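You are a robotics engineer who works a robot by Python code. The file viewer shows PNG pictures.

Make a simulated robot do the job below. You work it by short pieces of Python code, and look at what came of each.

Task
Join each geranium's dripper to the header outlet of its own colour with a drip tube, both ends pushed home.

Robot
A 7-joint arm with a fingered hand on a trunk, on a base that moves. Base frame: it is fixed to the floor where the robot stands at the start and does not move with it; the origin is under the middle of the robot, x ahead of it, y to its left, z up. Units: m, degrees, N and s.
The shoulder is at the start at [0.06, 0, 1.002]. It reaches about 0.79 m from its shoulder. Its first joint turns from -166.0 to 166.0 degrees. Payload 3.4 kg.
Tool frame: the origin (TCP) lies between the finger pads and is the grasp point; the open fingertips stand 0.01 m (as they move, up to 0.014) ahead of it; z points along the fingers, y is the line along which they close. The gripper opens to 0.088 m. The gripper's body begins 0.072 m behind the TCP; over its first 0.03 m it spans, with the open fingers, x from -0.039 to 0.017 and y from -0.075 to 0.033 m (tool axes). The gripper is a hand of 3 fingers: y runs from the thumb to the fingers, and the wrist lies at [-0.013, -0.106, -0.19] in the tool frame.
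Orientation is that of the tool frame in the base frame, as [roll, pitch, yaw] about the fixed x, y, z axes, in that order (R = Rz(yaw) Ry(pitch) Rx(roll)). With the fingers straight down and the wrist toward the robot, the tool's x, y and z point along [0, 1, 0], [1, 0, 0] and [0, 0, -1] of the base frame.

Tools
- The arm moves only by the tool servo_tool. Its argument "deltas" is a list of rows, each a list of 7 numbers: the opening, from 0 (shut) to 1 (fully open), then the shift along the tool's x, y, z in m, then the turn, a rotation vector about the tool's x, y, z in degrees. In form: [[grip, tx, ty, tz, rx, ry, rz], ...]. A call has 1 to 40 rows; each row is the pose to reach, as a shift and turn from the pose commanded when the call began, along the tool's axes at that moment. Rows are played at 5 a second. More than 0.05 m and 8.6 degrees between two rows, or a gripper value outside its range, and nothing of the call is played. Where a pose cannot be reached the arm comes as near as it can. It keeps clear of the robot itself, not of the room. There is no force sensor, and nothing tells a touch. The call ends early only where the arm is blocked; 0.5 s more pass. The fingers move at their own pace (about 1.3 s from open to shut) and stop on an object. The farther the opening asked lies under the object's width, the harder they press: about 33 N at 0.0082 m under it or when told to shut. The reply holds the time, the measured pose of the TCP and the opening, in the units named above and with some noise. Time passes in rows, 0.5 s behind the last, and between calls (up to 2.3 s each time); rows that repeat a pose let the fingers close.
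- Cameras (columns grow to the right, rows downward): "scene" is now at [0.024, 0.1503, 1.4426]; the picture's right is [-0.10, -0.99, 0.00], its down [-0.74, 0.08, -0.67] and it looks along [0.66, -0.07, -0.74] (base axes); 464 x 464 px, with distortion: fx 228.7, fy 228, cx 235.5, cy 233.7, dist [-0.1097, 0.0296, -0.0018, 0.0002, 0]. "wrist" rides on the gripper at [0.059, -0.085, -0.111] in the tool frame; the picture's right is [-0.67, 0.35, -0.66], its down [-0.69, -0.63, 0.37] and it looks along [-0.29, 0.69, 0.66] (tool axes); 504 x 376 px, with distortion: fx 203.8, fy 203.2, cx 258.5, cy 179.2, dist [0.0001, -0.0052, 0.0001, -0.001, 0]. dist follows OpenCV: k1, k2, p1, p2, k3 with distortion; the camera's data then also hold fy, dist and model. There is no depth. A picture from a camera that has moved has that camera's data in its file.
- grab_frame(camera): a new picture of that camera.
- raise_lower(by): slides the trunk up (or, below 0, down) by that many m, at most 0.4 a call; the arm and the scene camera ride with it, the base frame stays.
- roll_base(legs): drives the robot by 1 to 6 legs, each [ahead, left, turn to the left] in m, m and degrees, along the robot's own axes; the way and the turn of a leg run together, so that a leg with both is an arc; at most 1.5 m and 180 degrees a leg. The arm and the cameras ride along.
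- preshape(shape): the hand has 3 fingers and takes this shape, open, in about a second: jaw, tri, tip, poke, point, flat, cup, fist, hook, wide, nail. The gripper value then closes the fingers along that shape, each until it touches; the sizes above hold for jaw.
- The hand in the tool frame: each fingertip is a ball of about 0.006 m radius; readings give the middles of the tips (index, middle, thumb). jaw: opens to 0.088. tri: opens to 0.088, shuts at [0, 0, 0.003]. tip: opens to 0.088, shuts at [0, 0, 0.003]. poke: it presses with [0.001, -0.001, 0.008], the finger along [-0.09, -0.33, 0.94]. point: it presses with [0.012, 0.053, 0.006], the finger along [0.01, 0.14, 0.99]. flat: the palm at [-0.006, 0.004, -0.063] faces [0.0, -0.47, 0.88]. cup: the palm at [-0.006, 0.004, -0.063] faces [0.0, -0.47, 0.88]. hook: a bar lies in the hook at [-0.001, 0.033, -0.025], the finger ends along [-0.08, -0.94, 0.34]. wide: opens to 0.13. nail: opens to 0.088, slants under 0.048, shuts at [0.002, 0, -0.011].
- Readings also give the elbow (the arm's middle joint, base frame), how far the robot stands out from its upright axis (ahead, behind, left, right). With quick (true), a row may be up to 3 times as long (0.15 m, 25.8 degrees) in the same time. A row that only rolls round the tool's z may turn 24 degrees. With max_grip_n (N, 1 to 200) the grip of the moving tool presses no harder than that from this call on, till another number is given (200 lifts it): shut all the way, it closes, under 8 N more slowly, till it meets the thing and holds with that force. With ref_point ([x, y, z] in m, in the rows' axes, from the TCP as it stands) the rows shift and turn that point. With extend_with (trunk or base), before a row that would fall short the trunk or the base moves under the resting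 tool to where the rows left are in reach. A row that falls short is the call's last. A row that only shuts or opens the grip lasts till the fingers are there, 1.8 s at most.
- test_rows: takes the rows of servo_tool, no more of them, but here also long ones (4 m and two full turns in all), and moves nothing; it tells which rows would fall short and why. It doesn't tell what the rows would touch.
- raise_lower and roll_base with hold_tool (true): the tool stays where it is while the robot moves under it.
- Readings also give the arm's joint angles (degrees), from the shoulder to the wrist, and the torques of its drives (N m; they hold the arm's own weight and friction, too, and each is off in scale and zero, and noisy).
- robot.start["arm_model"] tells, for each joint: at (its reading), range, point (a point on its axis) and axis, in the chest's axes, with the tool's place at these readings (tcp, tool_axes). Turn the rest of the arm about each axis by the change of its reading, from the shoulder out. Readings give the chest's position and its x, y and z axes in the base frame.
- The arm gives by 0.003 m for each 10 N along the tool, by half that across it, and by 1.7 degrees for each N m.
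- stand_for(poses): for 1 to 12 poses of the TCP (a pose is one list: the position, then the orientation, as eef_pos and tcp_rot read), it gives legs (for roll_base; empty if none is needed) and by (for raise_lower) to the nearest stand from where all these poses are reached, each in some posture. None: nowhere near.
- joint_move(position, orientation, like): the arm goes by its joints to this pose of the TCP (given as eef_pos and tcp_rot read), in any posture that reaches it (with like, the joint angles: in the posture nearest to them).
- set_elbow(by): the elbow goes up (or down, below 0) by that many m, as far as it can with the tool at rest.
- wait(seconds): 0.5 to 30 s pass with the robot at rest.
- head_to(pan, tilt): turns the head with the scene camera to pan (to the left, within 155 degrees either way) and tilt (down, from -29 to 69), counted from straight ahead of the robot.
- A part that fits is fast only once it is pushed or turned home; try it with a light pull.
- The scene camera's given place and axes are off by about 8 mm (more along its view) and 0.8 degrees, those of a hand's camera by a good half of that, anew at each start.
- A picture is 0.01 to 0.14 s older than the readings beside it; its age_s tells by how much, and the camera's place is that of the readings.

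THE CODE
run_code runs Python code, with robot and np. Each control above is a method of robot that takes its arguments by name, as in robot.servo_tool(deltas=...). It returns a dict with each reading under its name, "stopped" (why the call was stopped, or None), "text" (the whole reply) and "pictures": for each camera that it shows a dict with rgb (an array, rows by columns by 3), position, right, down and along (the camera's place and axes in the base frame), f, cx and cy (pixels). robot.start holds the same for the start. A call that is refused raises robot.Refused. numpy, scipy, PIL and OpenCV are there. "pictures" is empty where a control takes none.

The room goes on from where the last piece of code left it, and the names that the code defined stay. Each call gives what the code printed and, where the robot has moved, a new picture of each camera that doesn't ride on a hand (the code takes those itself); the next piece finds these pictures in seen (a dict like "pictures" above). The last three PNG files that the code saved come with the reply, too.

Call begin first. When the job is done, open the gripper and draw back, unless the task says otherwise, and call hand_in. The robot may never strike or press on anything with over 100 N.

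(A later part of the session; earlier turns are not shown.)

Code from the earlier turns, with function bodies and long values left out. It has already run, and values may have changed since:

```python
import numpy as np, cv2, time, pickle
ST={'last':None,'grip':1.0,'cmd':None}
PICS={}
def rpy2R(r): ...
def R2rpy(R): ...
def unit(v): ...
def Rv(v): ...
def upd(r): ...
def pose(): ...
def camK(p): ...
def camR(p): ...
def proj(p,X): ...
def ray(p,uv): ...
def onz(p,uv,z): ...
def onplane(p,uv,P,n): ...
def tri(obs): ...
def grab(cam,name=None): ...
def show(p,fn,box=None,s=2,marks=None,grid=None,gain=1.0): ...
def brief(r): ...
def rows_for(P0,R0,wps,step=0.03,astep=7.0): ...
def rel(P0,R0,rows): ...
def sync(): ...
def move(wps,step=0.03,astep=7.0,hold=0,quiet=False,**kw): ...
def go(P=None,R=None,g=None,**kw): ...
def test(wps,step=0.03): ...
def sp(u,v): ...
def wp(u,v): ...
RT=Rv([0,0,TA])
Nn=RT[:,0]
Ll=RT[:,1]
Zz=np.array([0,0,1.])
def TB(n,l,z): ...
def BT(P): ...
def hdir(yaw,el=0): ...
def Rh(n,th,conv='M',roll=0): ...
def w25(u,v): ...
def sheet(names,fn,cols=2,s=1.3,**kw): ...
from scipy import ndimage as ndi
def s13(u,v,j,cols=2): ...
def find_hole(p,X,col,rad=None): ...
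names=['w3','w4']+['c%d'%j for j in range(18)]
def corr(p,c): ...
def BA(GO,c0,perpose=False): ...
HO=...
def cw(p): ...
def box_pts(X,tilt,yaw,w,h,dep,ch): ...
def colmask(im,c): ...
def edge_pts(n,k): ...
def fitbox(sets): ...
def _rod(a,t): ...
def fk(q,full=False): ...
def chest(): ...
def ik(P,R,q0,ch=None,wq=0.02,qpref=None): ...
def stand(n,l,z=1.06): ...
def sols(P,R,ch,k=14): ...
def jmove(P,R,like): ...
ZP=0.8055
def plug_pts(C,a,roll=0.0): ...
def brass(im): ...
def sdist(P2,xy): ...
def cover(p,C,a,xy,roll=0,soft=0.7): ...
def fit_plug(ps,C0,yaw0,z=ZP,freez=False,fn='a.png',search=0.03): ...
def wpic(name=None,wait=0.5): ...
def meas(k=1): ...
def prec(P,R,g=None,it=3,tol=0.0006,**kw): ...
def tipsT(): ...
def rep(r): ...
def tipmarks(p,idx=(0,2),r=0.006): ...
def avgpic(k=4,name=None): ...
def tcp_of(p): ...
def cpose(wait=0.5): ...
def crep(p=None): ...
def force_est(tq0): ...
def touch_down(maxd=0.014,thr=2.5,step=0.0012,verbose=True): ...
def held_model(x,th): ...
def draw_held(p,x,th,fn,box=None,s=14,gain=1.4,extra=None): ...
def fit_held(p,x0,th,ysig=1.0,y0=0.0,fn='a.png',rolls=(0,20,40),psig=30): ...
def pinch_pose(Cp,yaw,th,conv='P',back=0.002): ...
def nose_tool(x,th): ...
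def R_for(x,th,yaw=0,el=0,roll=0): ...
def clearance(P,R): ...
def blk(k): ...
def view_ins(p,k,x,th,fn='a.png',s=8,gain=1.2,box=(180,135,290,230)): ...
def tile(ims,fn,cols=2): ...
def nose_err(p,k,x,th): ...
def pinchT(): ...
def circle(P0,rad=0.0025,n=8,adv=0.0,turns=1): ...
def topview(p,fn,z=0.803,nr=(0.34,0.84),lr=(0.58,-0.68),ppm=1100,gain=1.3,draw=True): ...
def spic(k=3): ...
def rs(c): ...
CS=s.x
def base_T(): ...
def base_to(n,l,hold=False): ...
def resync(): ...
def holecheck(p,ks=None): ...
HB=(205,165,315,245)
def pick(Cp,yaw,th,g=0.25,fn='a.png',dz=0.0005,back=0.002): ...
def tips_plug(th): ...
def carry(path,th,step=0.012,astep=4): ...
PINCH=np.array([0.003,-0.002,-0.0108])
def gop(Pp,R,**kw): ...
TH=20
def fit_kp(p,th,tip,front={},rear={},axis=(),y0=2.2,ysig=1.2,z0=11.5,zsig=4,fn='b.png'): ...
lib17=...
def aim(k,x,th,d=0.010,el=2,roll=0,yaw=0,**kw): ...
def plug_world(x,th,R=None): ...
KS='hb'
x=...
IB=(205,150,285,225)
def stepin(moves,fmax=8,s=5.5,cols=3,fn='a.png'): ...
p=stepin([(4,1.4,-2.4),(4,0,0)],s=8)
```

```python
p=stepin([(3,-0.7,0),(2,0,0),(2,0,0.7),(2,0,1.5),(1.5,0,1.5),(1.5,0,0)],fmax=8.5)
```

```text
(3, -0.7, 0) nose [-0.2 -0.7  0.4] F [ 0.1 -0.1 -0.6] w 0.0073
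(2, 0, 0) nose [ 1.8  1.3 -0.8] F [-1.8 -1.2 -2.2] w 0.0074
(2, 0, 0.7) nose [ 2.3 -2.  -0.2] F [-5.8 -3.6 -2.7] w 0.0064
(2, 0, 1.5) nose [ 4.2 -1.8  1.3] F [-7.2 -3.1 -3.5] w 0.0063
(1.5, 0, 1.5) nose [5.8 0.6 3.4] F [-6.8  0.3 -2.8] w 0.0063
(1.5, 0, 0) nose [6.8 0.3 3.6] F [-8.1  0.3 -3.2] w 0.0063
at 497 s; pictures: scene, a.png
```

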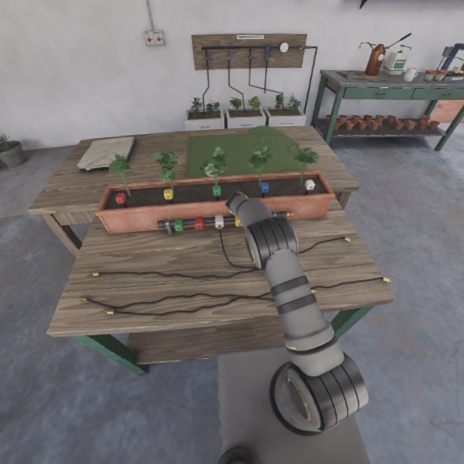

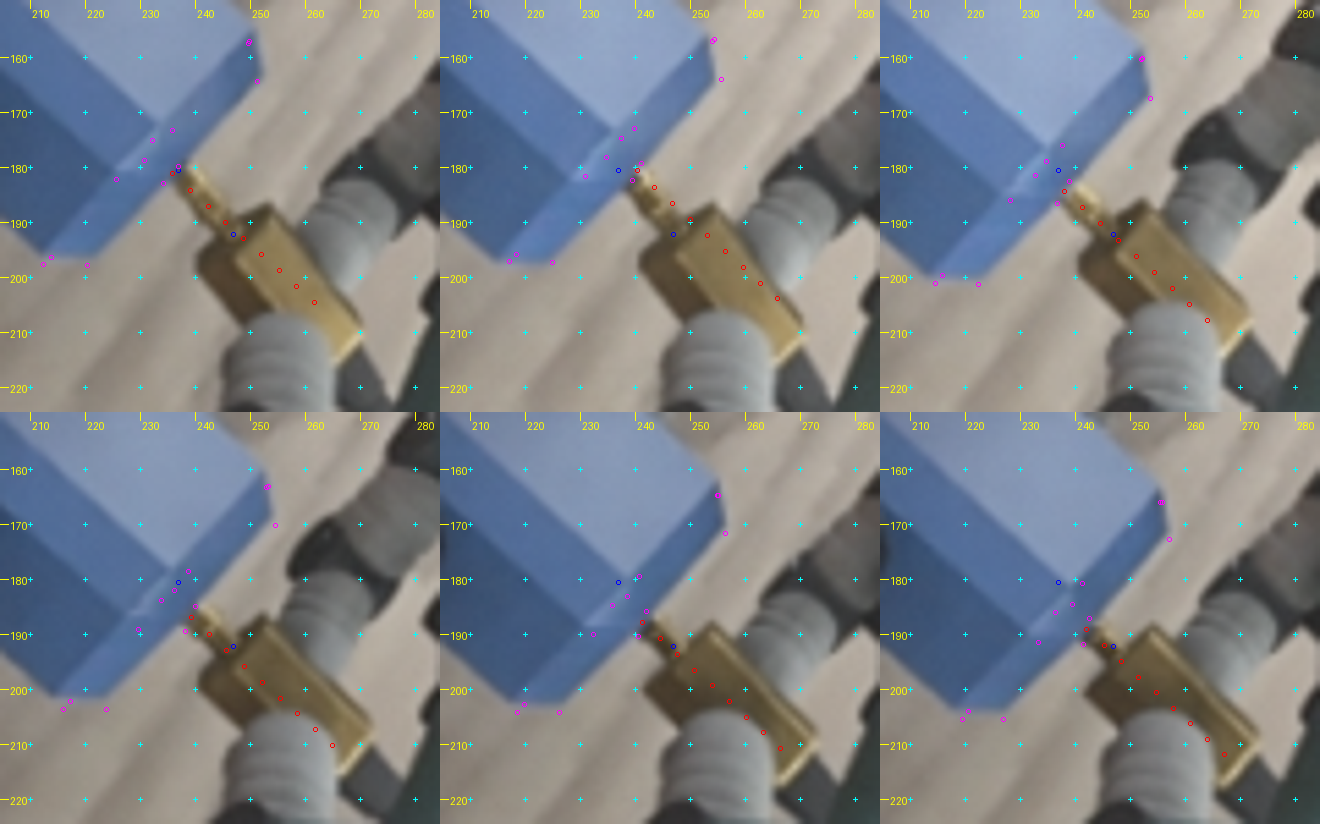

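```python
def wig(advs,rad=0.0015,fmax=30,fn='a.png',box=None,s=5.5,off=(0,0,0)):
    ims=[]
    for adv in advs:
        r=circle(ST['cmd'][0]+TB(*off),rad=rad,adv=adv); off=(0,0,0); p=wpic(); F=force_est(ST['tq0']); print('F',np.round(F,1),'w',r['width']); ims.append(show(p,None,box=box or IB,s=s,gain=1.4,grid=10))
        if F[0]<-fmax: break
    tile(ims,fn,cols=min(3,len(ims))); return p
p=wig([0.002,0.002],off=(0,0,-0.0005))
```

```text
F [-9.8 -2.3 -3.5] w 0.006
F [-11.5  -1.9  -2.4] w 0.0065
at 503 s; pictures: scene, a.png
```

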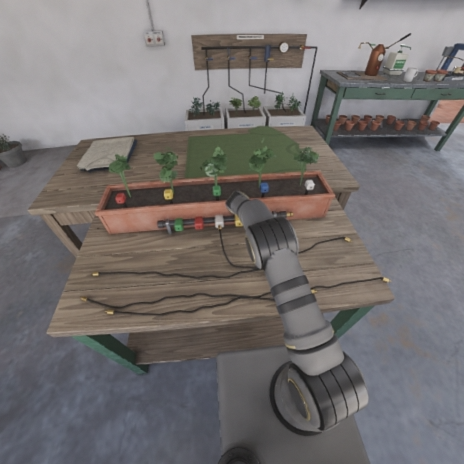

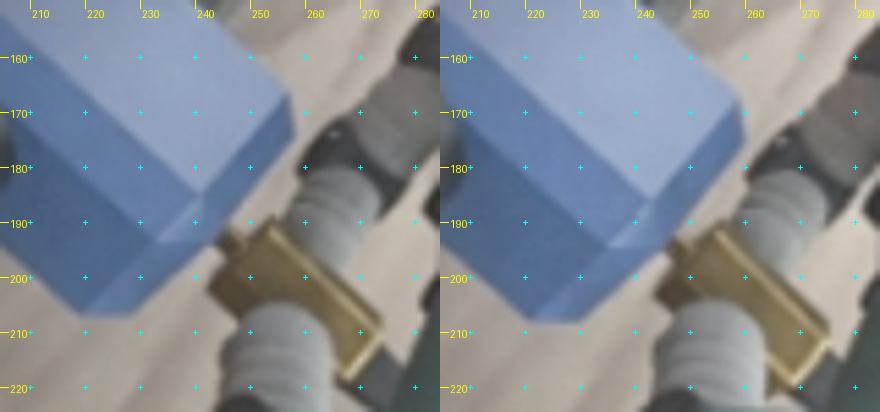

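```python
lib18=r'''
GB=(212,168,277,222)
def regrip_behind(k,gap=0.004,relax=0.005,th=20,roll=0):
    go(ST['cmd'][0]-Nn*relax,step=0.002,quiet=True); print('relaxed',np.round(force_est(ST['tq0']),1))
    go(g=0.24,hold=2,quiet=True)
    Rb=Rh(Nn,th,'P',roll); Pb=HO[k]+ST.get('bias',np.zeros(3))-Nn*(0.0275+gap)-Zz*0.001-Ll*0.0005-Rb@PINCH
    go(ST['cmd'][0]-Nn*0.015,step=0.004,quiet=True)
    go(Pb,Rb,step=0.004,astep=3,hold=1,quiet=True); upd(robot.wait(seconds=0.5)); ST['tq0']=ST['last']['joint torques']; p=avgpic(2); print(pinchT())
    return p
def close_behind(fn='a.png',p0=None):
    ims=[show(p0,None,box=GB,s=6.5,gain=1.4,grid=10)] if p0 else []
    r=go(g=0.0,hold=5,quiet=True,max_grip_n=12); p=wpic(); print(np.round(force_est(ST['tq0']),1),r['width']); ims.append(show(p,None,box=GB,s=6.5,gain=1.4,grid=10))
    r=go(ST['cmd'][0]+Nn*0.007,step=0.002,quiet=True); p=wpic(); print(np.round(force_est(ST['tq0']),1),r['width']); ims.append(show(p,None,box=GB,s=6.5,gain=1.4,grid=10))
    tile(ims,fn,cols=3)
def pull_release(push,fn='a.png'):
    ims=[]
    F=force_est(ST['tq0'])
    go(ST['cmd'][0]+Nn*F[0]/2900,step=0.003,quiet=True); p=wpic(); print('neutral',np.round(force_est(ST['tq0']),1)); ims.append(show(p,None,box=GB,s=6.5,gain=1.4,grid=10))
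    go(ST['cmd'][0]-Nn*0.0035,step=0.002,quiet=True); p=wpic(); print('pull',np.round(force_est(ST['tq0']),1)); ims.append(show(p,None,box=GB,s=6.5,gain=1.4,grid=10))
    go(ST['cmd'][0]+Nn*0.002,step=0.002,quiet=True)
    go(g=0.3,hold=2,quiet=True); p=avgpic(2); ims.append(show(p,None,box=GB,s=6.5,gain=1.4,grid=10))
    tile(ims,fn,cols=3); return p
'''
open('lib18.py','w').write(lib18); exec(lib18)
p=regrip_behind('hb'); close_behind(p0=p)
p=wig([0.002,0.003,0.002],rad=0.0025,fmax=27,fn='b.png',box=GB,s=6.5)
```

```text
relaxed [-1.5 -1.8 -3.7]
[ 0.7131 -0.2029  0.85  ]
[-1.  -1.3 -0.4] 0.0001
[-15.   -1.6  -2. ] 0.0002
F [-11.1  -2.3  -1.4] w 0.0005
F [-13.9  -3.5  -0.8] w 0.0012
F [-23.6  -2.8  -1.3] w 0.002
at 527 s; pictures: scene, a.png, b.png
```

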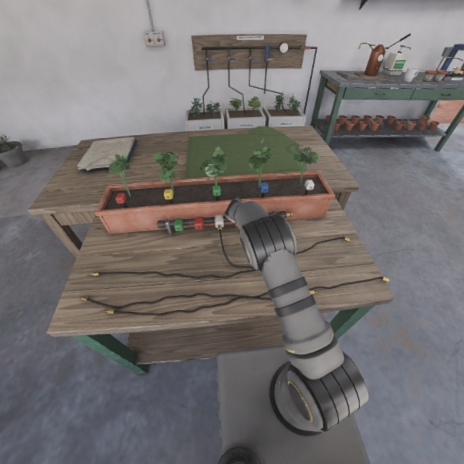

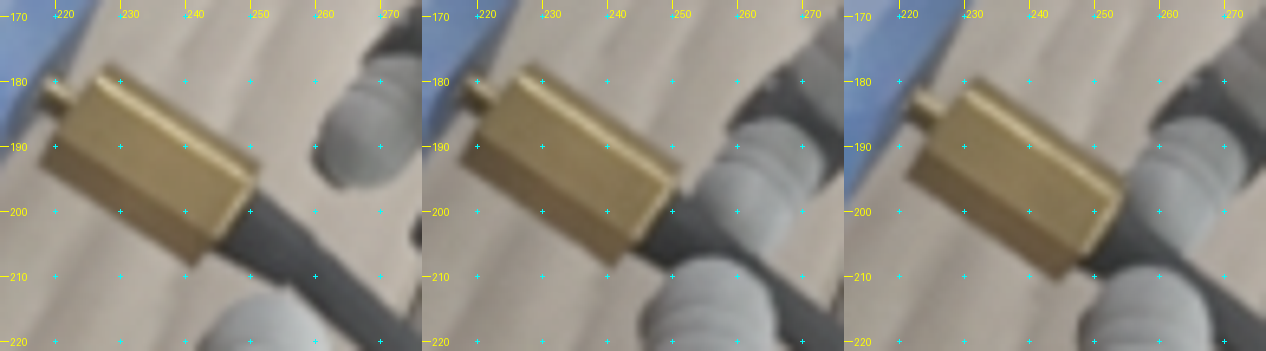

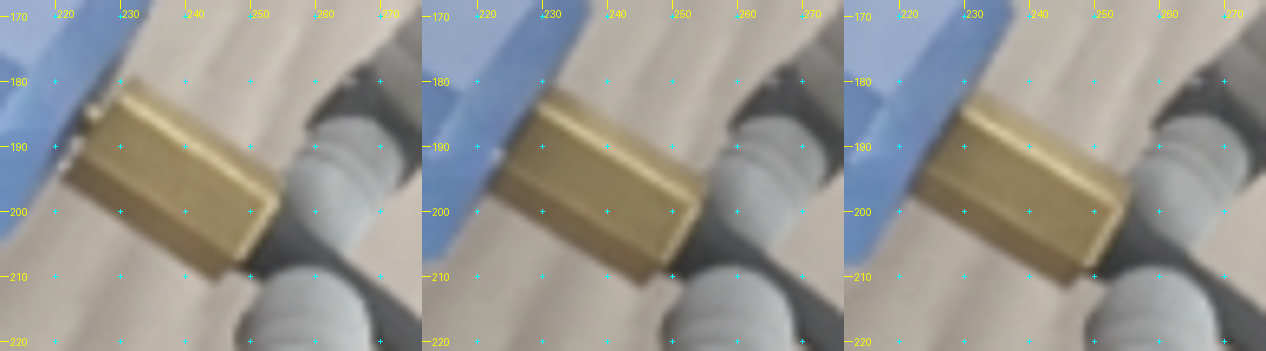

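```python
p=wig([0.0012],rad=0.002,fn='b.png',box=GB,s=6.5)
p=pull_release(0)
r=go(ST['cmd'][0]+Zz*0.04,step=0.008,quiet=True)
r=go(TB(0.62,-0.22,0.98),Rh(Nn,25,'P'))
r=go(TB(0.55,-0.42,0.98),Rh(hdir(-70),25,'P')); p=wpic(); show(p,'b.png',s=1.8); S=spic(); topview(S,'c.png')
```

```text
F [-26.8  -3.5  -1.1] w 0.0021
neutral [-0.8 -3.7  1.2]
pull [ 6.6 -2.8  1.5]
t 539.1 P [ 0.6468 -0.1297  0.981 ] rpy [180.0, -25.1, 8.4] err mm [ 1.8 -0.4  1. ] deg [ 0.  -0.1  0.2] w 0.0266 q [-26.2, 17.3, -16.0, 109.1, 130.2, -50.8, -38.6]
t 541.7 P [ 0.6046 -0.3386  0.9808] rpy [-179.7, -25.0, -61.8] err mm [ 0.3 -1.3  0.8] deg [ 0.1 -0.2  0.1] w 0.0267 q [-3.3, 36.8, -23.1, 81.1, 154.1, -83.7, -22.1]
at 542 s; pictures: scene, a.png, b.png, c.png
```

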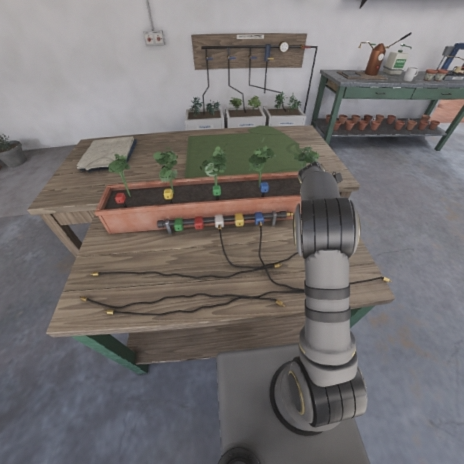

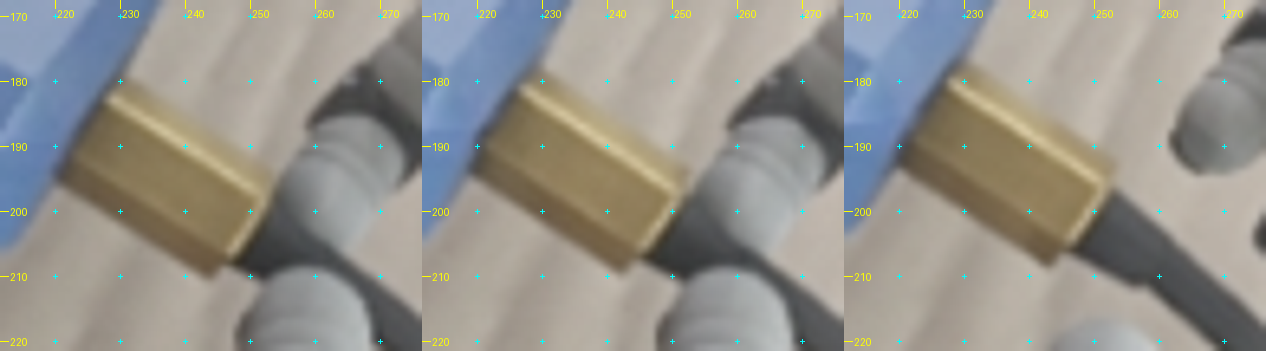

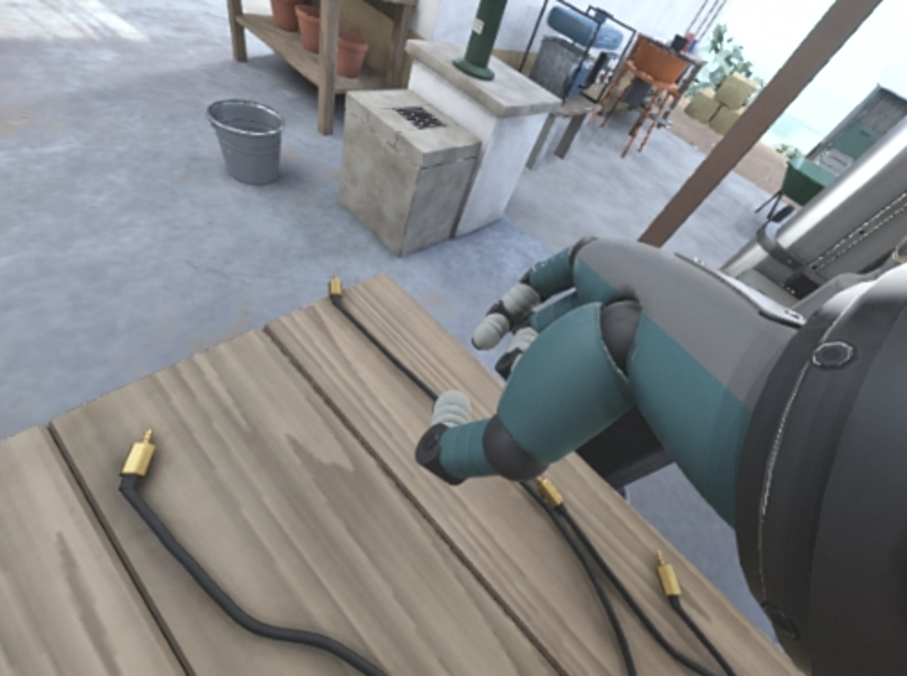

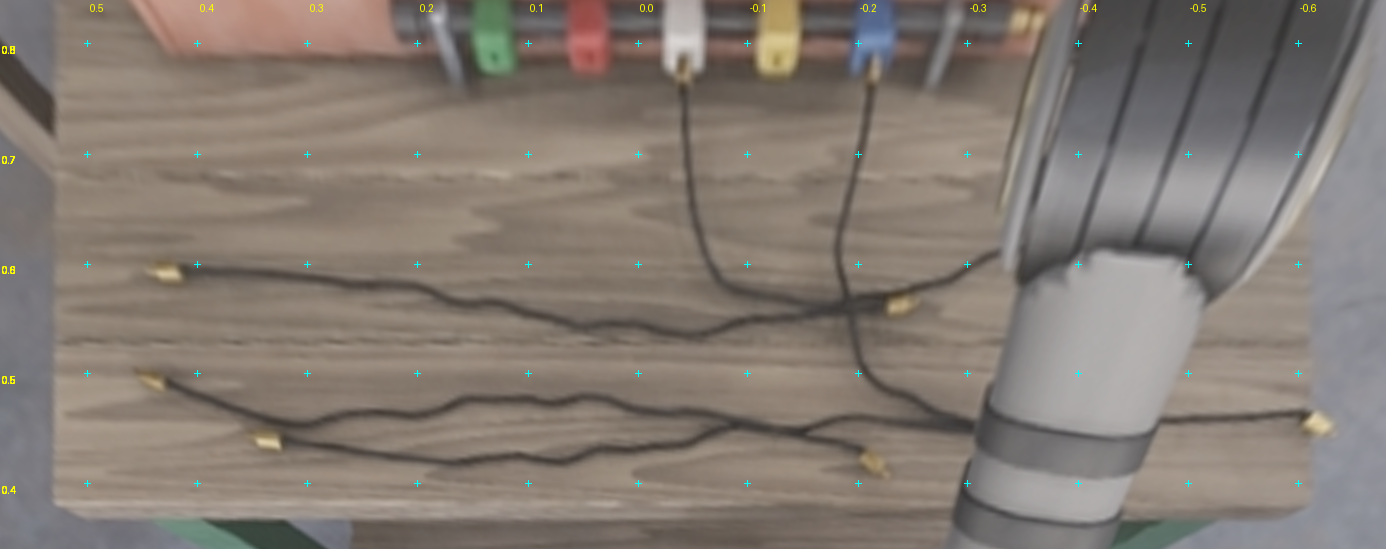

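```python
r=go(TB(0.55,-0.2,1.02),Rh(hdir(0),25,'P'),0.24)
base_to(0.10,0.26)
r=jmove(TB(0.58,0.39,0.95),Rh(Ll,30,'P'),[-20,25,-5,120,120,30,-85])
TH=28
r=go(TB(0.593,0.39,0.845),Rh(Ll,TH,'P'),0.25); p=wpic(); holecheck(p); Cp,yaw=fit_plug(p,TB(0.594,0.428,ZP),90,fn='b.png'); show(p,'a.png',s=1.6)
```

```text
t 544.7 P [ 0.5714 -0.1192  1.0201] rpy [179.9, -25.2, 8.3] err mm [-1.5  0.3  0.1] deg [-0.1 -0.2  0.1] w 0.0204 q [-25.7, -0.4, -7.3, 122.0, 128.8, -60.5, -35.7]
base (array([0.0941, 0.2664]), 0.20000000000000107) None q [-25.6, -0.4, -7.3, 122.0, 128.8, -60.5, -35.8]
ik [-16.  10. -14. 127.  89.  24. -65.] 0.0011015591678495834
{'t': 550.8, 'eef_pos': [0.5187, 0.4678, 0.9496], 'tcp_rot': [179.8, -29.8, 98.0], 'width': 0.0204, 'stopped': None, 'joint angles': [-15.0, 10.0, -12.6, 126.9, 88.7, 23.0, -65.5]}
err [ 0.3 -0.9 -0.4] [-0.2 -0.2 -0.3]
t 552.2 P [0.531  0.4709 0.8451] rpy [-179.9, -28.0, 98.3] err mm [-0.3  0.3  0.1] deg [-0.   0.1  0.1] w 0.0212 q [-16.0, 30.7, -13.0, 123.2, 123.2, 28.7, -100.2]
dr [-0.9 -0.1]; 
plug [0.5948 0.4246 0.8055] yaw 88.4 cost 16.4
at 553 s; pictures: scene, b.png, a.png
```

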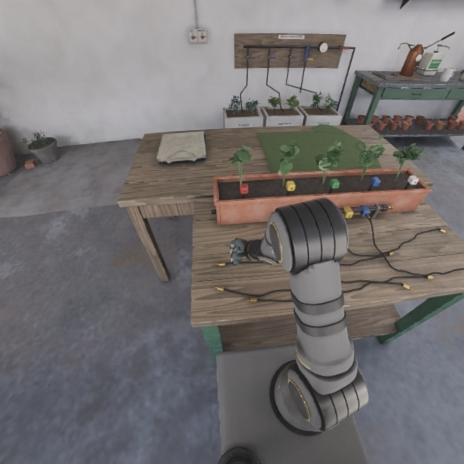

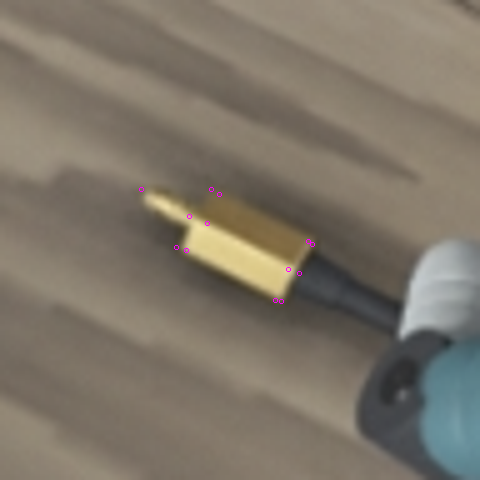

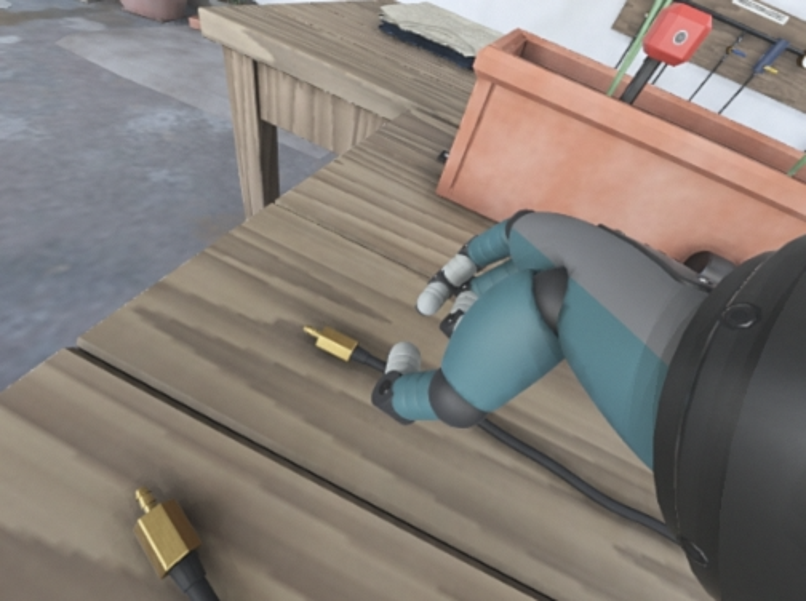

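```python
TH=25
p=pick(Cp,yaw,TH,g=0.25,back=0.0035,dz=0.001); tips_plug(TH)
```

```text
cmd [595.8 423.9 800.7] cam-cmd [-2.  -1.7 -0.7] [ 0.03 -0.08 -0.06] read-cmd [-0.7  0.6  0. ] w 0.0212 tq [0.35, -11.26, -1.33, -4.1, 0.21, 0.54, -0.04]
cmd [595.8 423.9 795.7] cam-cmd [-0.4 -0.6 -0.8] [-0.01 -0.19 -0.  ] read-cmd [0.6 0.9 0.2] w 0.0212 tq [0.51, -10.59, -1.18, -3.28, 0.11, 0.38, -0.04]
[595.8 423.9 795.7] [596.4 424.8 795.9] [[613.0, 421.8, 805.7], [578.4, 422.2, 807.7]] [[1.8, 16.7, -9.9], [2.2, -17.8, -12.1]] 0.0212 [-10.59, -3.28]
F [1.3 0.5 0.6]
[595.8 423.9 795.7] [596.2 425.  795.9] [[605.1, 423.5, 806.3], [582.2, 421.9, 807.5]] [[3.2, 9.0, -9.9], [1.7, -13.9, -12.0]] 0.0089 [-11.47, -3.55]
[595.8 423.9 798.7] [596.9 423.7 799.4] [[605.9, 422.2, 809.8], [583.7, 420.9, 810.5]] [[3.2, 9.0, -9.9], [1.8, -13.1, -11.4]] 0.009 [-12.32, -3.94]
tips (nose,left,up) [[-1.3, -9.0, 10.3], [-3.2, 13.1, 11.1]] mid [-2.2  2.1 10.7]
at 560 s; pictures: scene, a.png, c.png
```

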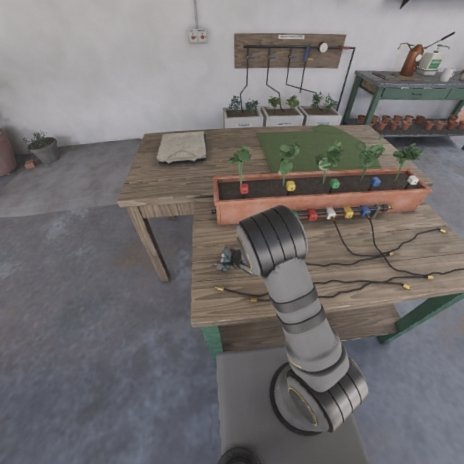

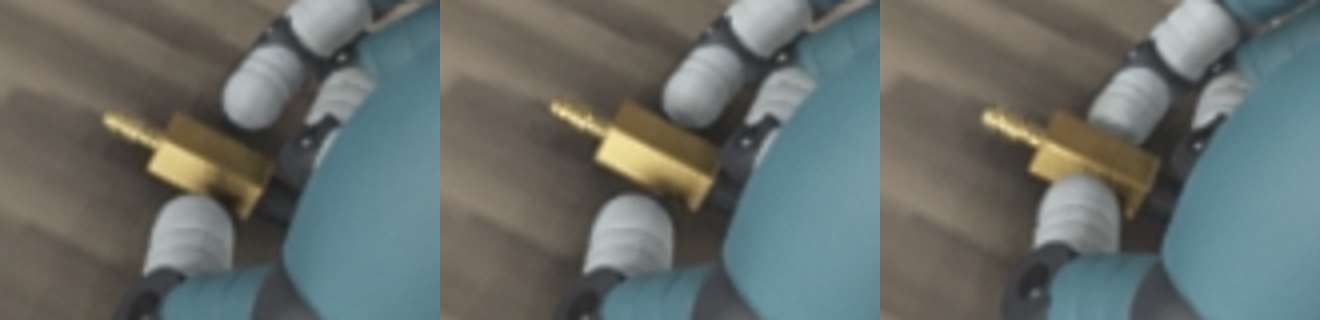

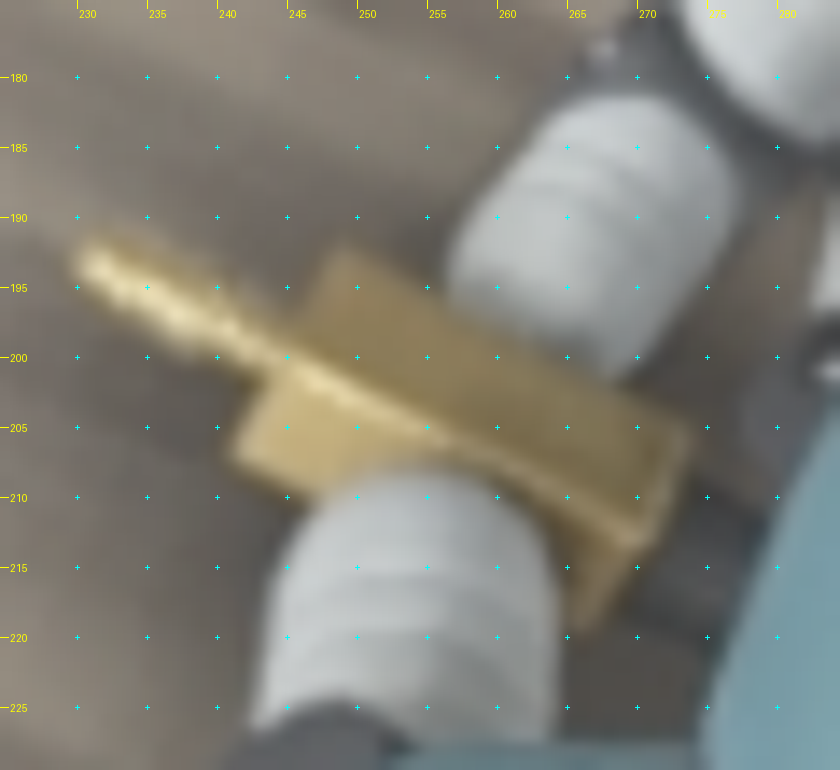

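```python
ps=[]
for f in (12,18):
    r=go(g=0.0,hold=4,quiet=True,max_grip_n=f); ps.append(wpic()); rep(ST['last'])
if r['width']>0.002:
    ps+=carry([(0.60,0.43,0.86,88),(0.63,0.42,0.92,70),(0.68,0.38,0.955,40),(0.725,0.325,0.96,5)],TH)
tile([show(q,None,box=HB,s=4) for q in ps],'a.png',cols=3); show(ps[-1],'b.png',s=1.8)
```

```text
[595.8 423.9 798.7] [596.9 423.7 799.4] [[604.4, 422.3, 810.2], [583.7, 420.9, 810.5]] [[3.5, 7.5, -10.3], [1.8, -13.1, -11.4]] 0.0079 [-11.76, -3.82]
[595.8 423.9 798.7] [596.8 423.7 799.4] [[605.2, 421.2, 810.7], [584.5, 421.0, 811.5]] [[2.7, 8.5, -11.2], [2.4, -12.2, -12.3]] 0.0073 [-11.75, -3.89]
(0.6, 0.43, 0.86, 88) 0.0073 [ -24.   28.  -12.  121.  132.   19. -102.]
(0.63, 0.42, 0.92, 70) 0.0073 [-35.  22. -21. 117. 144.   1. -96.]
(0.68, 0.38, 0.955, 40) 0.0067 [-45.  28. -31. 103. 142. -23. -68.]
(0.725, 0.325, 0.96, 5) 0.0064 [-32.  43. -20.  75. 146. -56. -51.]
at 573 s; pictures: scene, a.png, b.png
```

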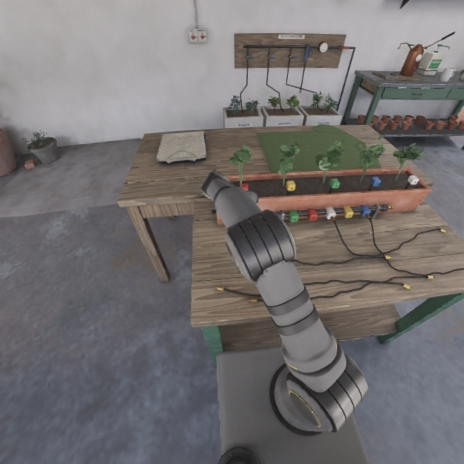

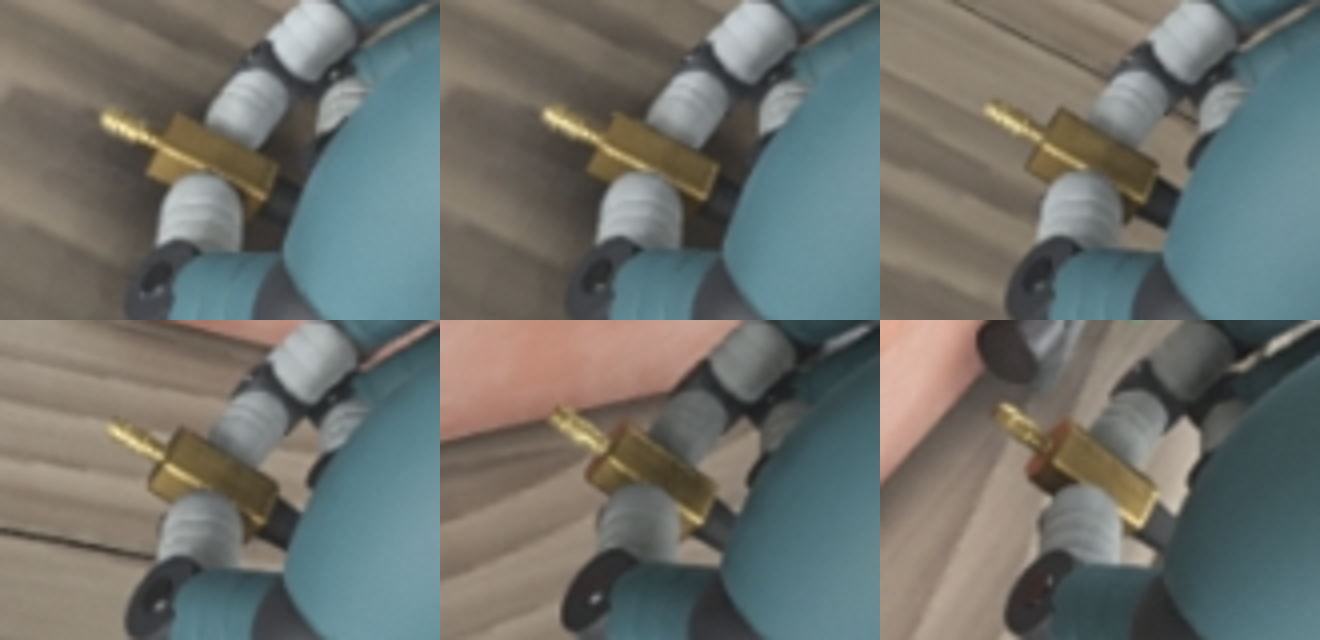

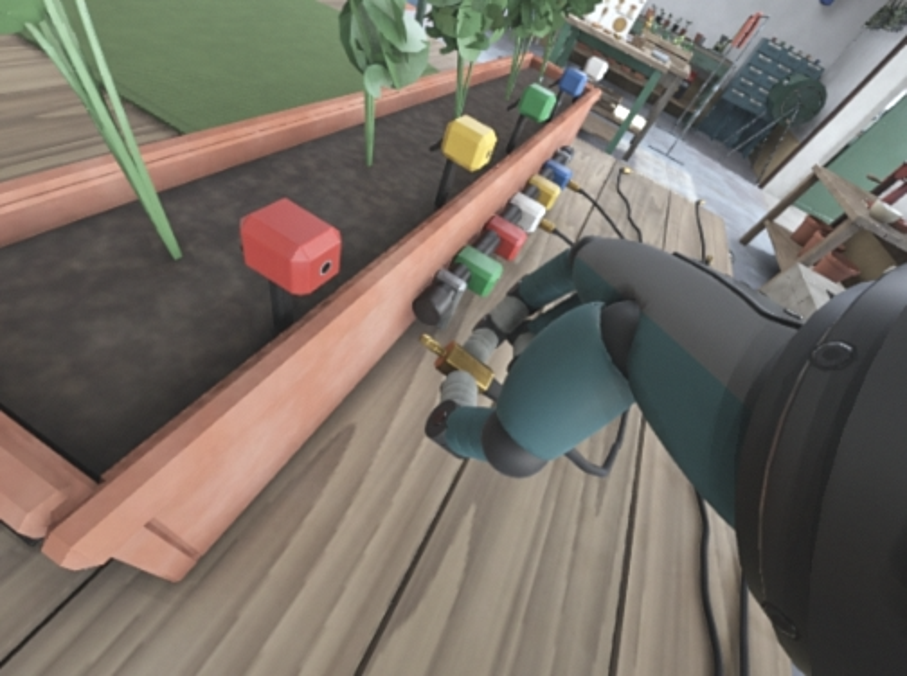

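```python
# voxel carving of the foliage from earlier pictures
gn,gl,gz=np.meshgrid(np.arange(0.76,1.0,0.008),np.arange(-0.5,0.46,0.008),np.arange(0.99,1.22,0.008),indexing='ij')
V=np.stack([gn,gl,gz],-1).reshape(-1,3); VB=V@RT.T
vote=np.zeros(len(V)); miss=np.zeros(len(V))
pl=[cw(PICS[n]) for n in ['w0','w1','w2']+names]+[corr(PICS['s2'],CS),corr(PICS['s3'],CS)]
for j,q in enumerate(pl):
    hsv=cv2.cvtColor(q['rgb'],cv2.COLOR_RGB2HSV).astype(float); H=hsv[...,0]*2
    green=ndi.binary_dilation((H>70)&(H<150)&(hsv[...,1]>35),iterations=2)
    hand=np.zeros(green.shape,np.uint8)
    if green.shape[1]==504: cv2.fillPoly(hand,[np.array([(255,165),(320,125),(440,170),(504,140),(504,376),(400,376),(400,290),(345,235),(215,295),(200,270),(265,215)])],1)
    else: hand[190:,:]=1
    dep=(VB-q['position'])@q['along']; uv=np.round(proj(q,VB)).astype(int)
    ok=(dep>0.05)&(uv[:,0]>=0)&(uv[:,0]<green.shape[1])&(uv[:,1]>=0)&(uv[:,1]<green.shape[0])
    idx=np.where(ok)[0]; hd=hand[uv[idx,1],uv[idx,0]]>0; idx=idx[~hd]; g=green[uv[idx,1],uv[idx,0]]
    vote[idx[g]]+=1; miss[idx[~g]]+=1
LEAF=V[(miss<=0)&(vote>=5)]
for k in ['dr','dy','dg','db','dw']:
    l0=BT(HO[k])[1]; m=abs(LEAF[:,1]-l0)<0.09; print(k,round(l0,3),m.sum(),LEAF[m].min(0) if m.any() else '',LEAF[m].max(0) if m.any() else '')
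p=avgpic(); holecheck(p,['dr','dy']); tips_plug(TH); show(p,'c.png',box=(225,175,285,230),s=14,gain=1.5,grid=5)
```

```text
code81:13: RuntimeWarning: invalid value encountered in cast
  dep=(VB-q['position'])@q['along']; uv=np.round(proj(q,VB)).astype(int)
dr 0.319 554 [0.824 0.292 0.99 ] [0.992 0.38  1.094]
dy 0.139 655 [0.824 0.1   0.99 ] [0.992 0.172 1.094]
dg -0.041 610 [ 0.784 -0.084  0.99 ] [0.992 0.02  1.086]
db -0.221 732 [ 0.768 -0.26   0.99 ] [ 0.984 -0.164  1.086]
dw -0.401 884 [ 0.808 -0.476  0.99 ] [ 0.992 -0.372  1.078]
dr [0.3 0.7]; dy [6.3 3.4]; 
tips (nose,left,up) [[-0.9, -8.3, 9.7], [-1.8, 12.5, 12.7]] mid [-1.4  2.1 11.2]
at 578 s; pictures: c.png
```

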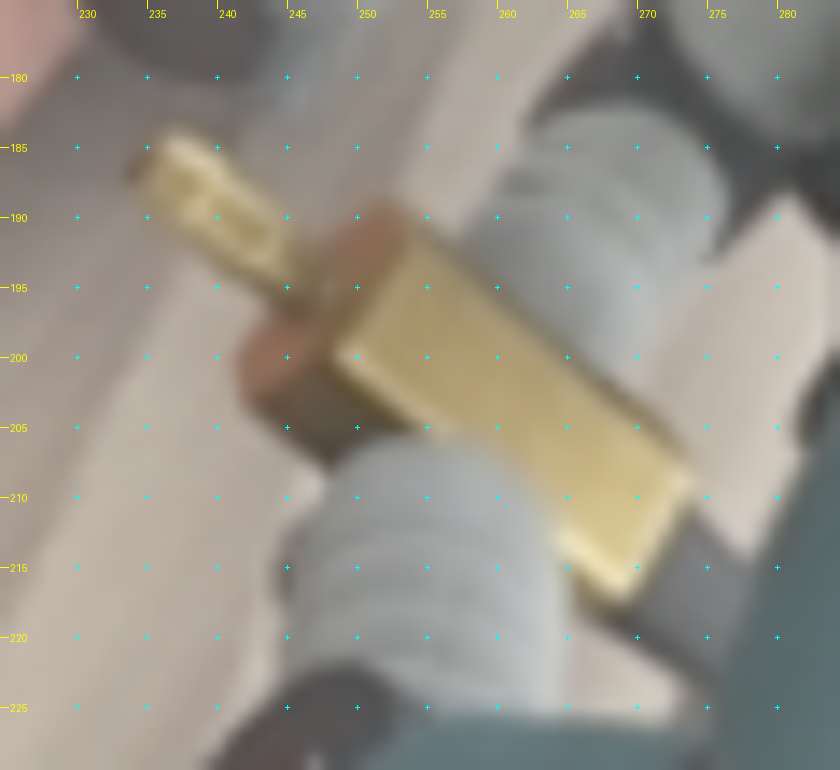

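```python
x=fit_kp(p,TH,tip=(235.3,185.4),front={0:(252.2,188.4),1:(254,191.2),2:(248.2,199.6),3:(242,203.2),4:(241.3,199.5)},rear={1:(274,208.3),2:(268.7,217.7)},axis=[(245.5,194),(274,217.3)],y0=1.8,z0=11.2,zsig=2,fn=None)
KS='dr'
p=aim('dr',x,TH,el=max(3,x[4]-12)); plug_world(x,TH)
```

```text
held [ -0.3   1.7  12.    4.6  23.9 -24.8] sd [0.2 0.7 0.9 1.7 1.8 2.3] cost 3.7
{'cam': [0.821, 0.404, 1.076], 'wrist': [0.737, 0.427, 1.136], 'body': [0.783, 0.338, 1.04]}
STOP None t: 580.7
eef_pos: [0.6988, 0.4218, 0.9544]
tcp_rot: [-179.9, -13.1, 3.9]
width: 0.0064
shape: nail
fingertips: [[0.0037, 0.0085, -0.011], [-0.0063, -0.0026, -0.0496], [0.0027, -0.0116, -0.0113]]
joint angles: [-17.0, 73.5, -5.9, 16.1, 146.8, -92.2, -66.7]
joint torques: [0.48, -17.7, -0.45, -6.71, -0.57, 0.04, 0.03]
elbow: [0.3546, 0.395, 1.1026]
out of reach, approached as far as the arm can: row 1 (row 1: the arm is stretched; short by 0.004 m and 0.0 degrees)
joints allow a turn about the tool's z of: [0.0, 0.0]
trunk travel left (down, up): [-0.533, 0.057]
robot x, y, heading: [0.0551, 0.2771, 8.4]
stands out: [0.71, 0.271, 0.265, 0.271]
chest position: [0.058, 0.2785, 1.0597]
chest axes: [[0.9894, 0.1455, -0.0002], [-0.1455, 0.9894, -0.0008], [0.0001, 0.0008, 1.0]]
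head pan, tilt: [-5.8, 48.1]
cmd [751.8 317.8 954.4] cam-cmd [-0.9 -0.7 -0.7] [-0.17 -0.03 -0.04] read-cmd [0.1 0.1 0. ] w 0.0064 tq [0.54, -17.9, -0.59, -6.76, -0.59, 0.01, 0.01]
nose err [-22.2  -0.4   0.1] [-17.0, 73.5, -5.9, 16.1, 146.8, -92.2, -66.7]
plug yaw, pitch [-0.  12.1] cmd nose err [-21.3   0.3   0.8]
at 581 s; pictures: scene, a.png
```

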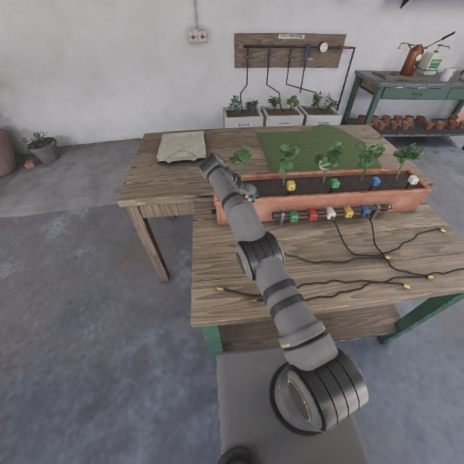

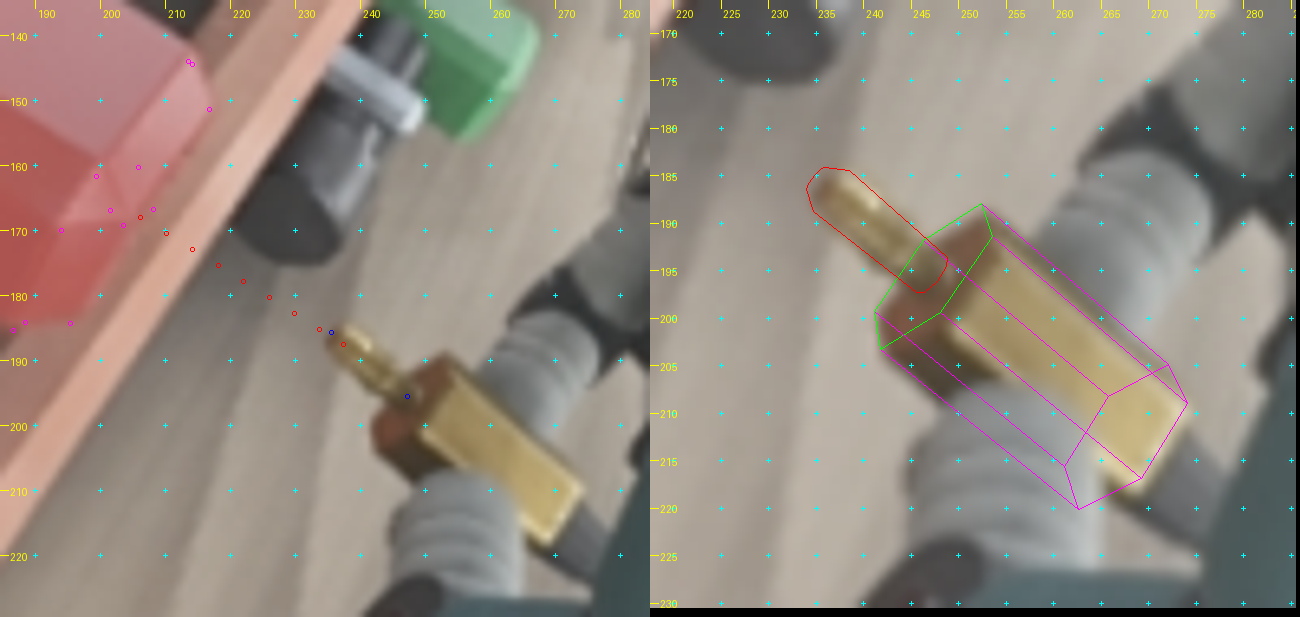

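```python
r=go(ST['cmd'][0]-Nn*0.025,step=0.006,quiet=True)
S=spic(); print('leg foot',BT(onz(S,(217,356),0.0)),BT(onz(S,(222,354),0.0)))
r=upd(robot.raise_lower(by=0.04,hold_tool=True)); print(r['stopped'],r['chest position'],r['eef_pos'])
base_to(0.128,0.37,hold=True); p=avgpic(); holecheck(p,['dr']); print(ST['last']['width']); show(S,'b.png',box=(180,290,300,400),s=6,grid=10,gain=1.4)
p=aim('dr',x,TH,el=max(3,x[4]-14)); plug_world(x,TH)
```

```text
leg foot [0.4576 0.5023 0.    ] [0.4663 0.4713 0.    ]
None [0.0586, 0.2789, 1.0992] [0.6745, 0.4168, 0.9524]
base (array([0.1317, 0.3695]), 0.10000000000000142) None q [-6.0, 43.7, 0.8, 76.7, 135.0, -63.4, -52.6]
dr [3.8 2.8]; 
0.006
{'cam': [0.825, 0.404, 1.075], 'wrist': [0.743, 0.427, 1.138], 'body': [0.786, 0.338, 1.041]}
cmd [762.5 317.5 954.4] cam-cmd [-0.4 -0.1  0.2] [ 0.06 -0.18  0.09] read-cmd [1.9 0.7 1.9] w 0.0063 tq [0.55, -16.56, 0.04, -6.72, -0.53, -0.08, 0.03]
nose err [-10.4  -0.1   0.3] [-4.7, 54.5, 2.6, 57.1, 136.8, -71.2, -60.5]
plug yaw, pitch [-0.   9.9] cmd nose err [-10.  -0.   0.]
at 593 s; pictures: scene, b.png, a.png
```

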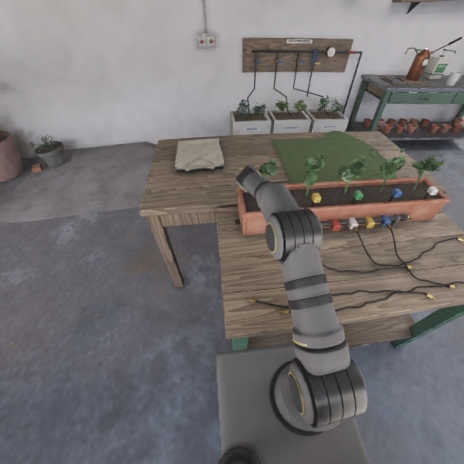

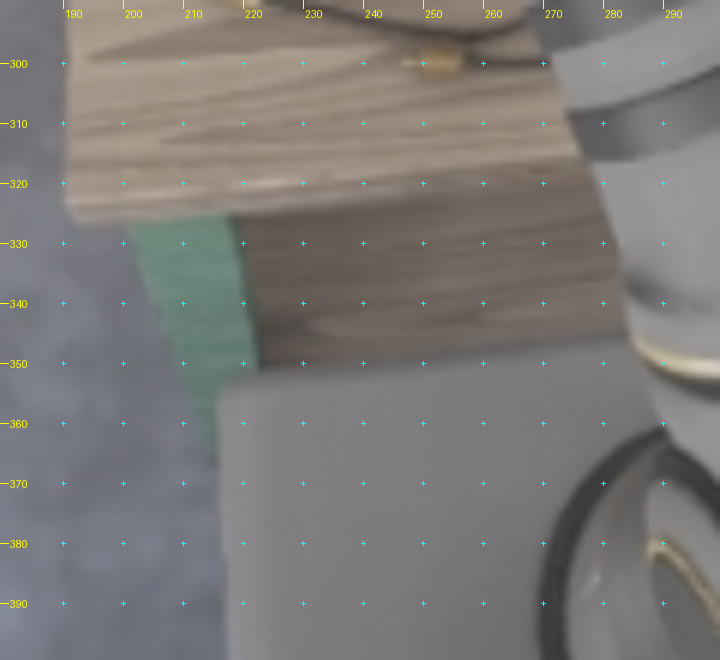

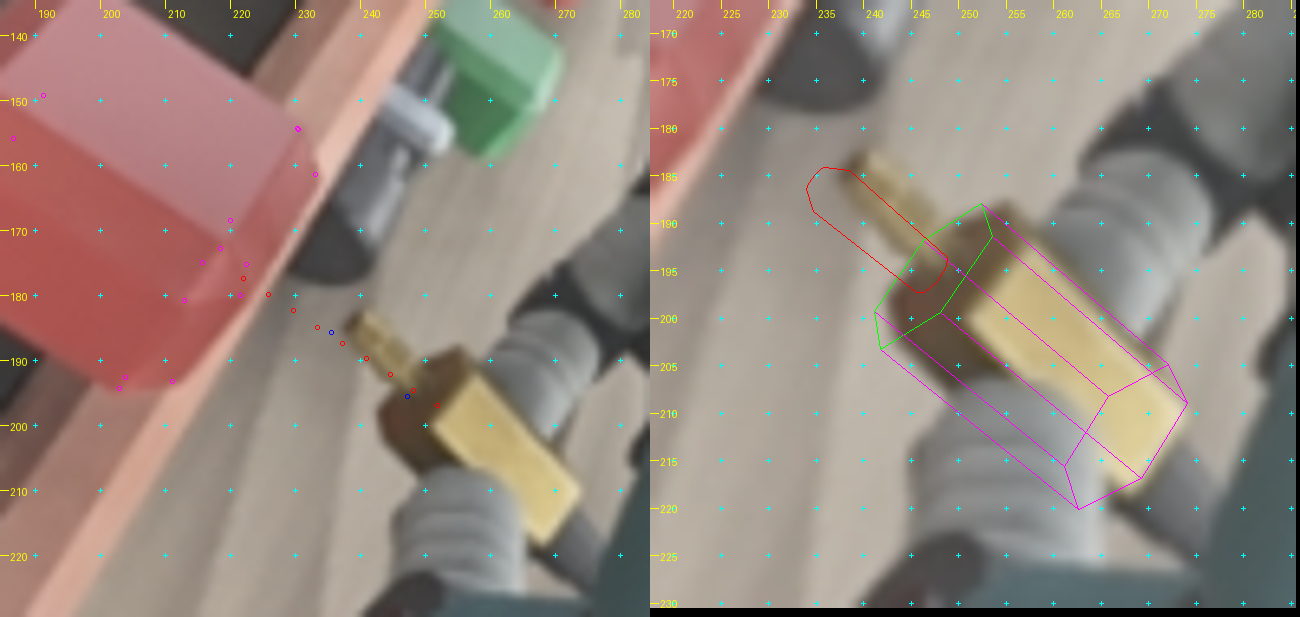

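```python
x=fit_kp(p,TH,tip=(239.3,183.7),front={0:(255.2,187.6),1:(257,191.6),2:(251,199.8),3:(244,202.4),4:(242.5,198)},rear={1:(274,209.8),2:(268.3,218.3)},axis=[(248,192.3)],y0=1.7,ysig=0.6,z0=11.8,zsig=1.5,fn='b.png'); plug_world(x,TH)
def tip_to(d,dl=0,dz=0):
    R=ST['cmd'][1]; go(HO[KS]+TB(-d,dl,dz)/1000-R@nose_tool(x,TH)[0],step=0.002,quiet=True)
tip_to(6); ST['tq0']=ST['last']['joint torques']
p=stepin([(0,0,0),(3,0,0)],s=8); ST['tq0']=ST['last']['joint torques']
```

```text
held [ -0.7   1.6  12.3   4.7  33.2 -25.4] sd [0.2 0.5 0.7 1.7 1.4 2.7] cost 3.1
plug yaw, pitch [-0.  19.2] cmd nose err [-11.2  -0.1   3.7]
(0, 0, 0) nose [-6.7 -0.   1. ] F [ 0.2 -0.1 -0.3] w 0.0068
(3, 0, 0) nose [-3.2  0.5  1. ] F [ 0.3 -0.  -0.8] w 0.0065
at 602 s; pictures: scene, b.png, a.png
```

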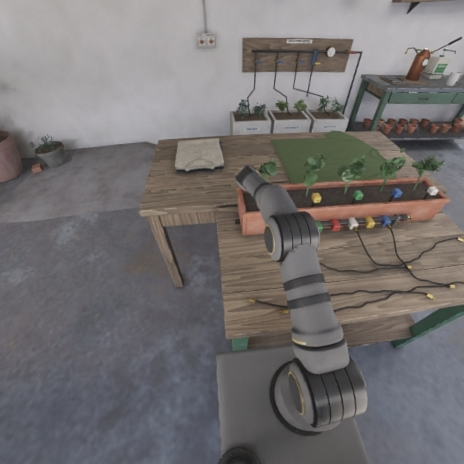

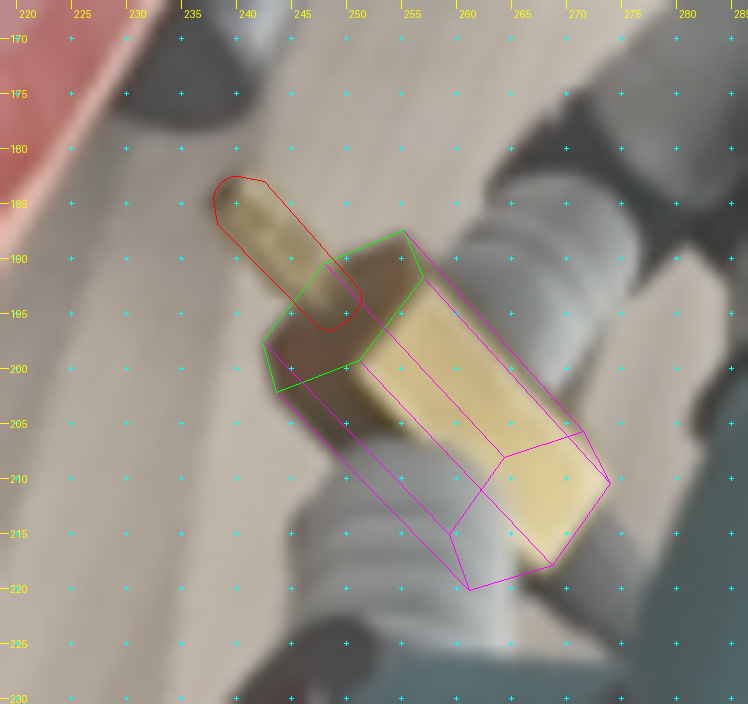

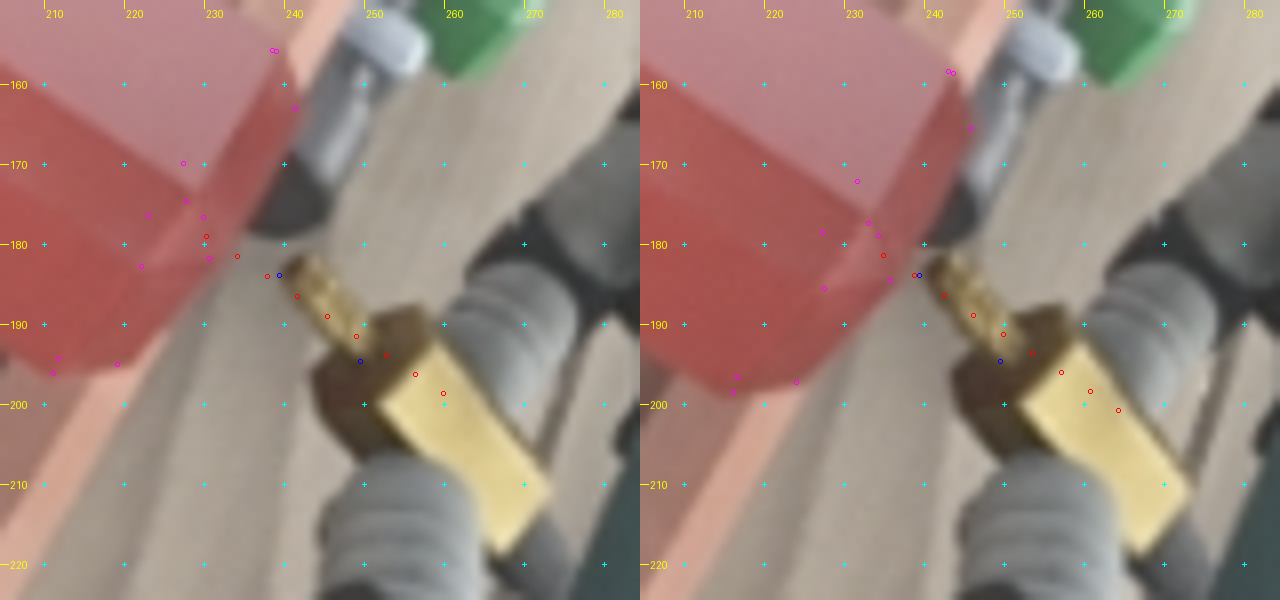

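```python
x[4]=39.5
p=stepin([(2.5,0,-2.5),(2.5,0,0),(1.5,0,0.3)],s=5.5,fmax=5)
```

```text
(2.5, 0, -2.5) nose [-1.1 -0.4  0.9] F [-0.  -0.1 -0. ] w 0.0065
(2.5, 0, 0) nose [-0.4 -1.8  1.5] F [-1.3  0.1 -1.9] w 0.0064
(1.5, 0, 0.3) nose [ 2.1 -0.2  0.7] F [-3.2 -0.7 -2.3] w 0.0055
at 609 s; pictures: scene, a.png
```

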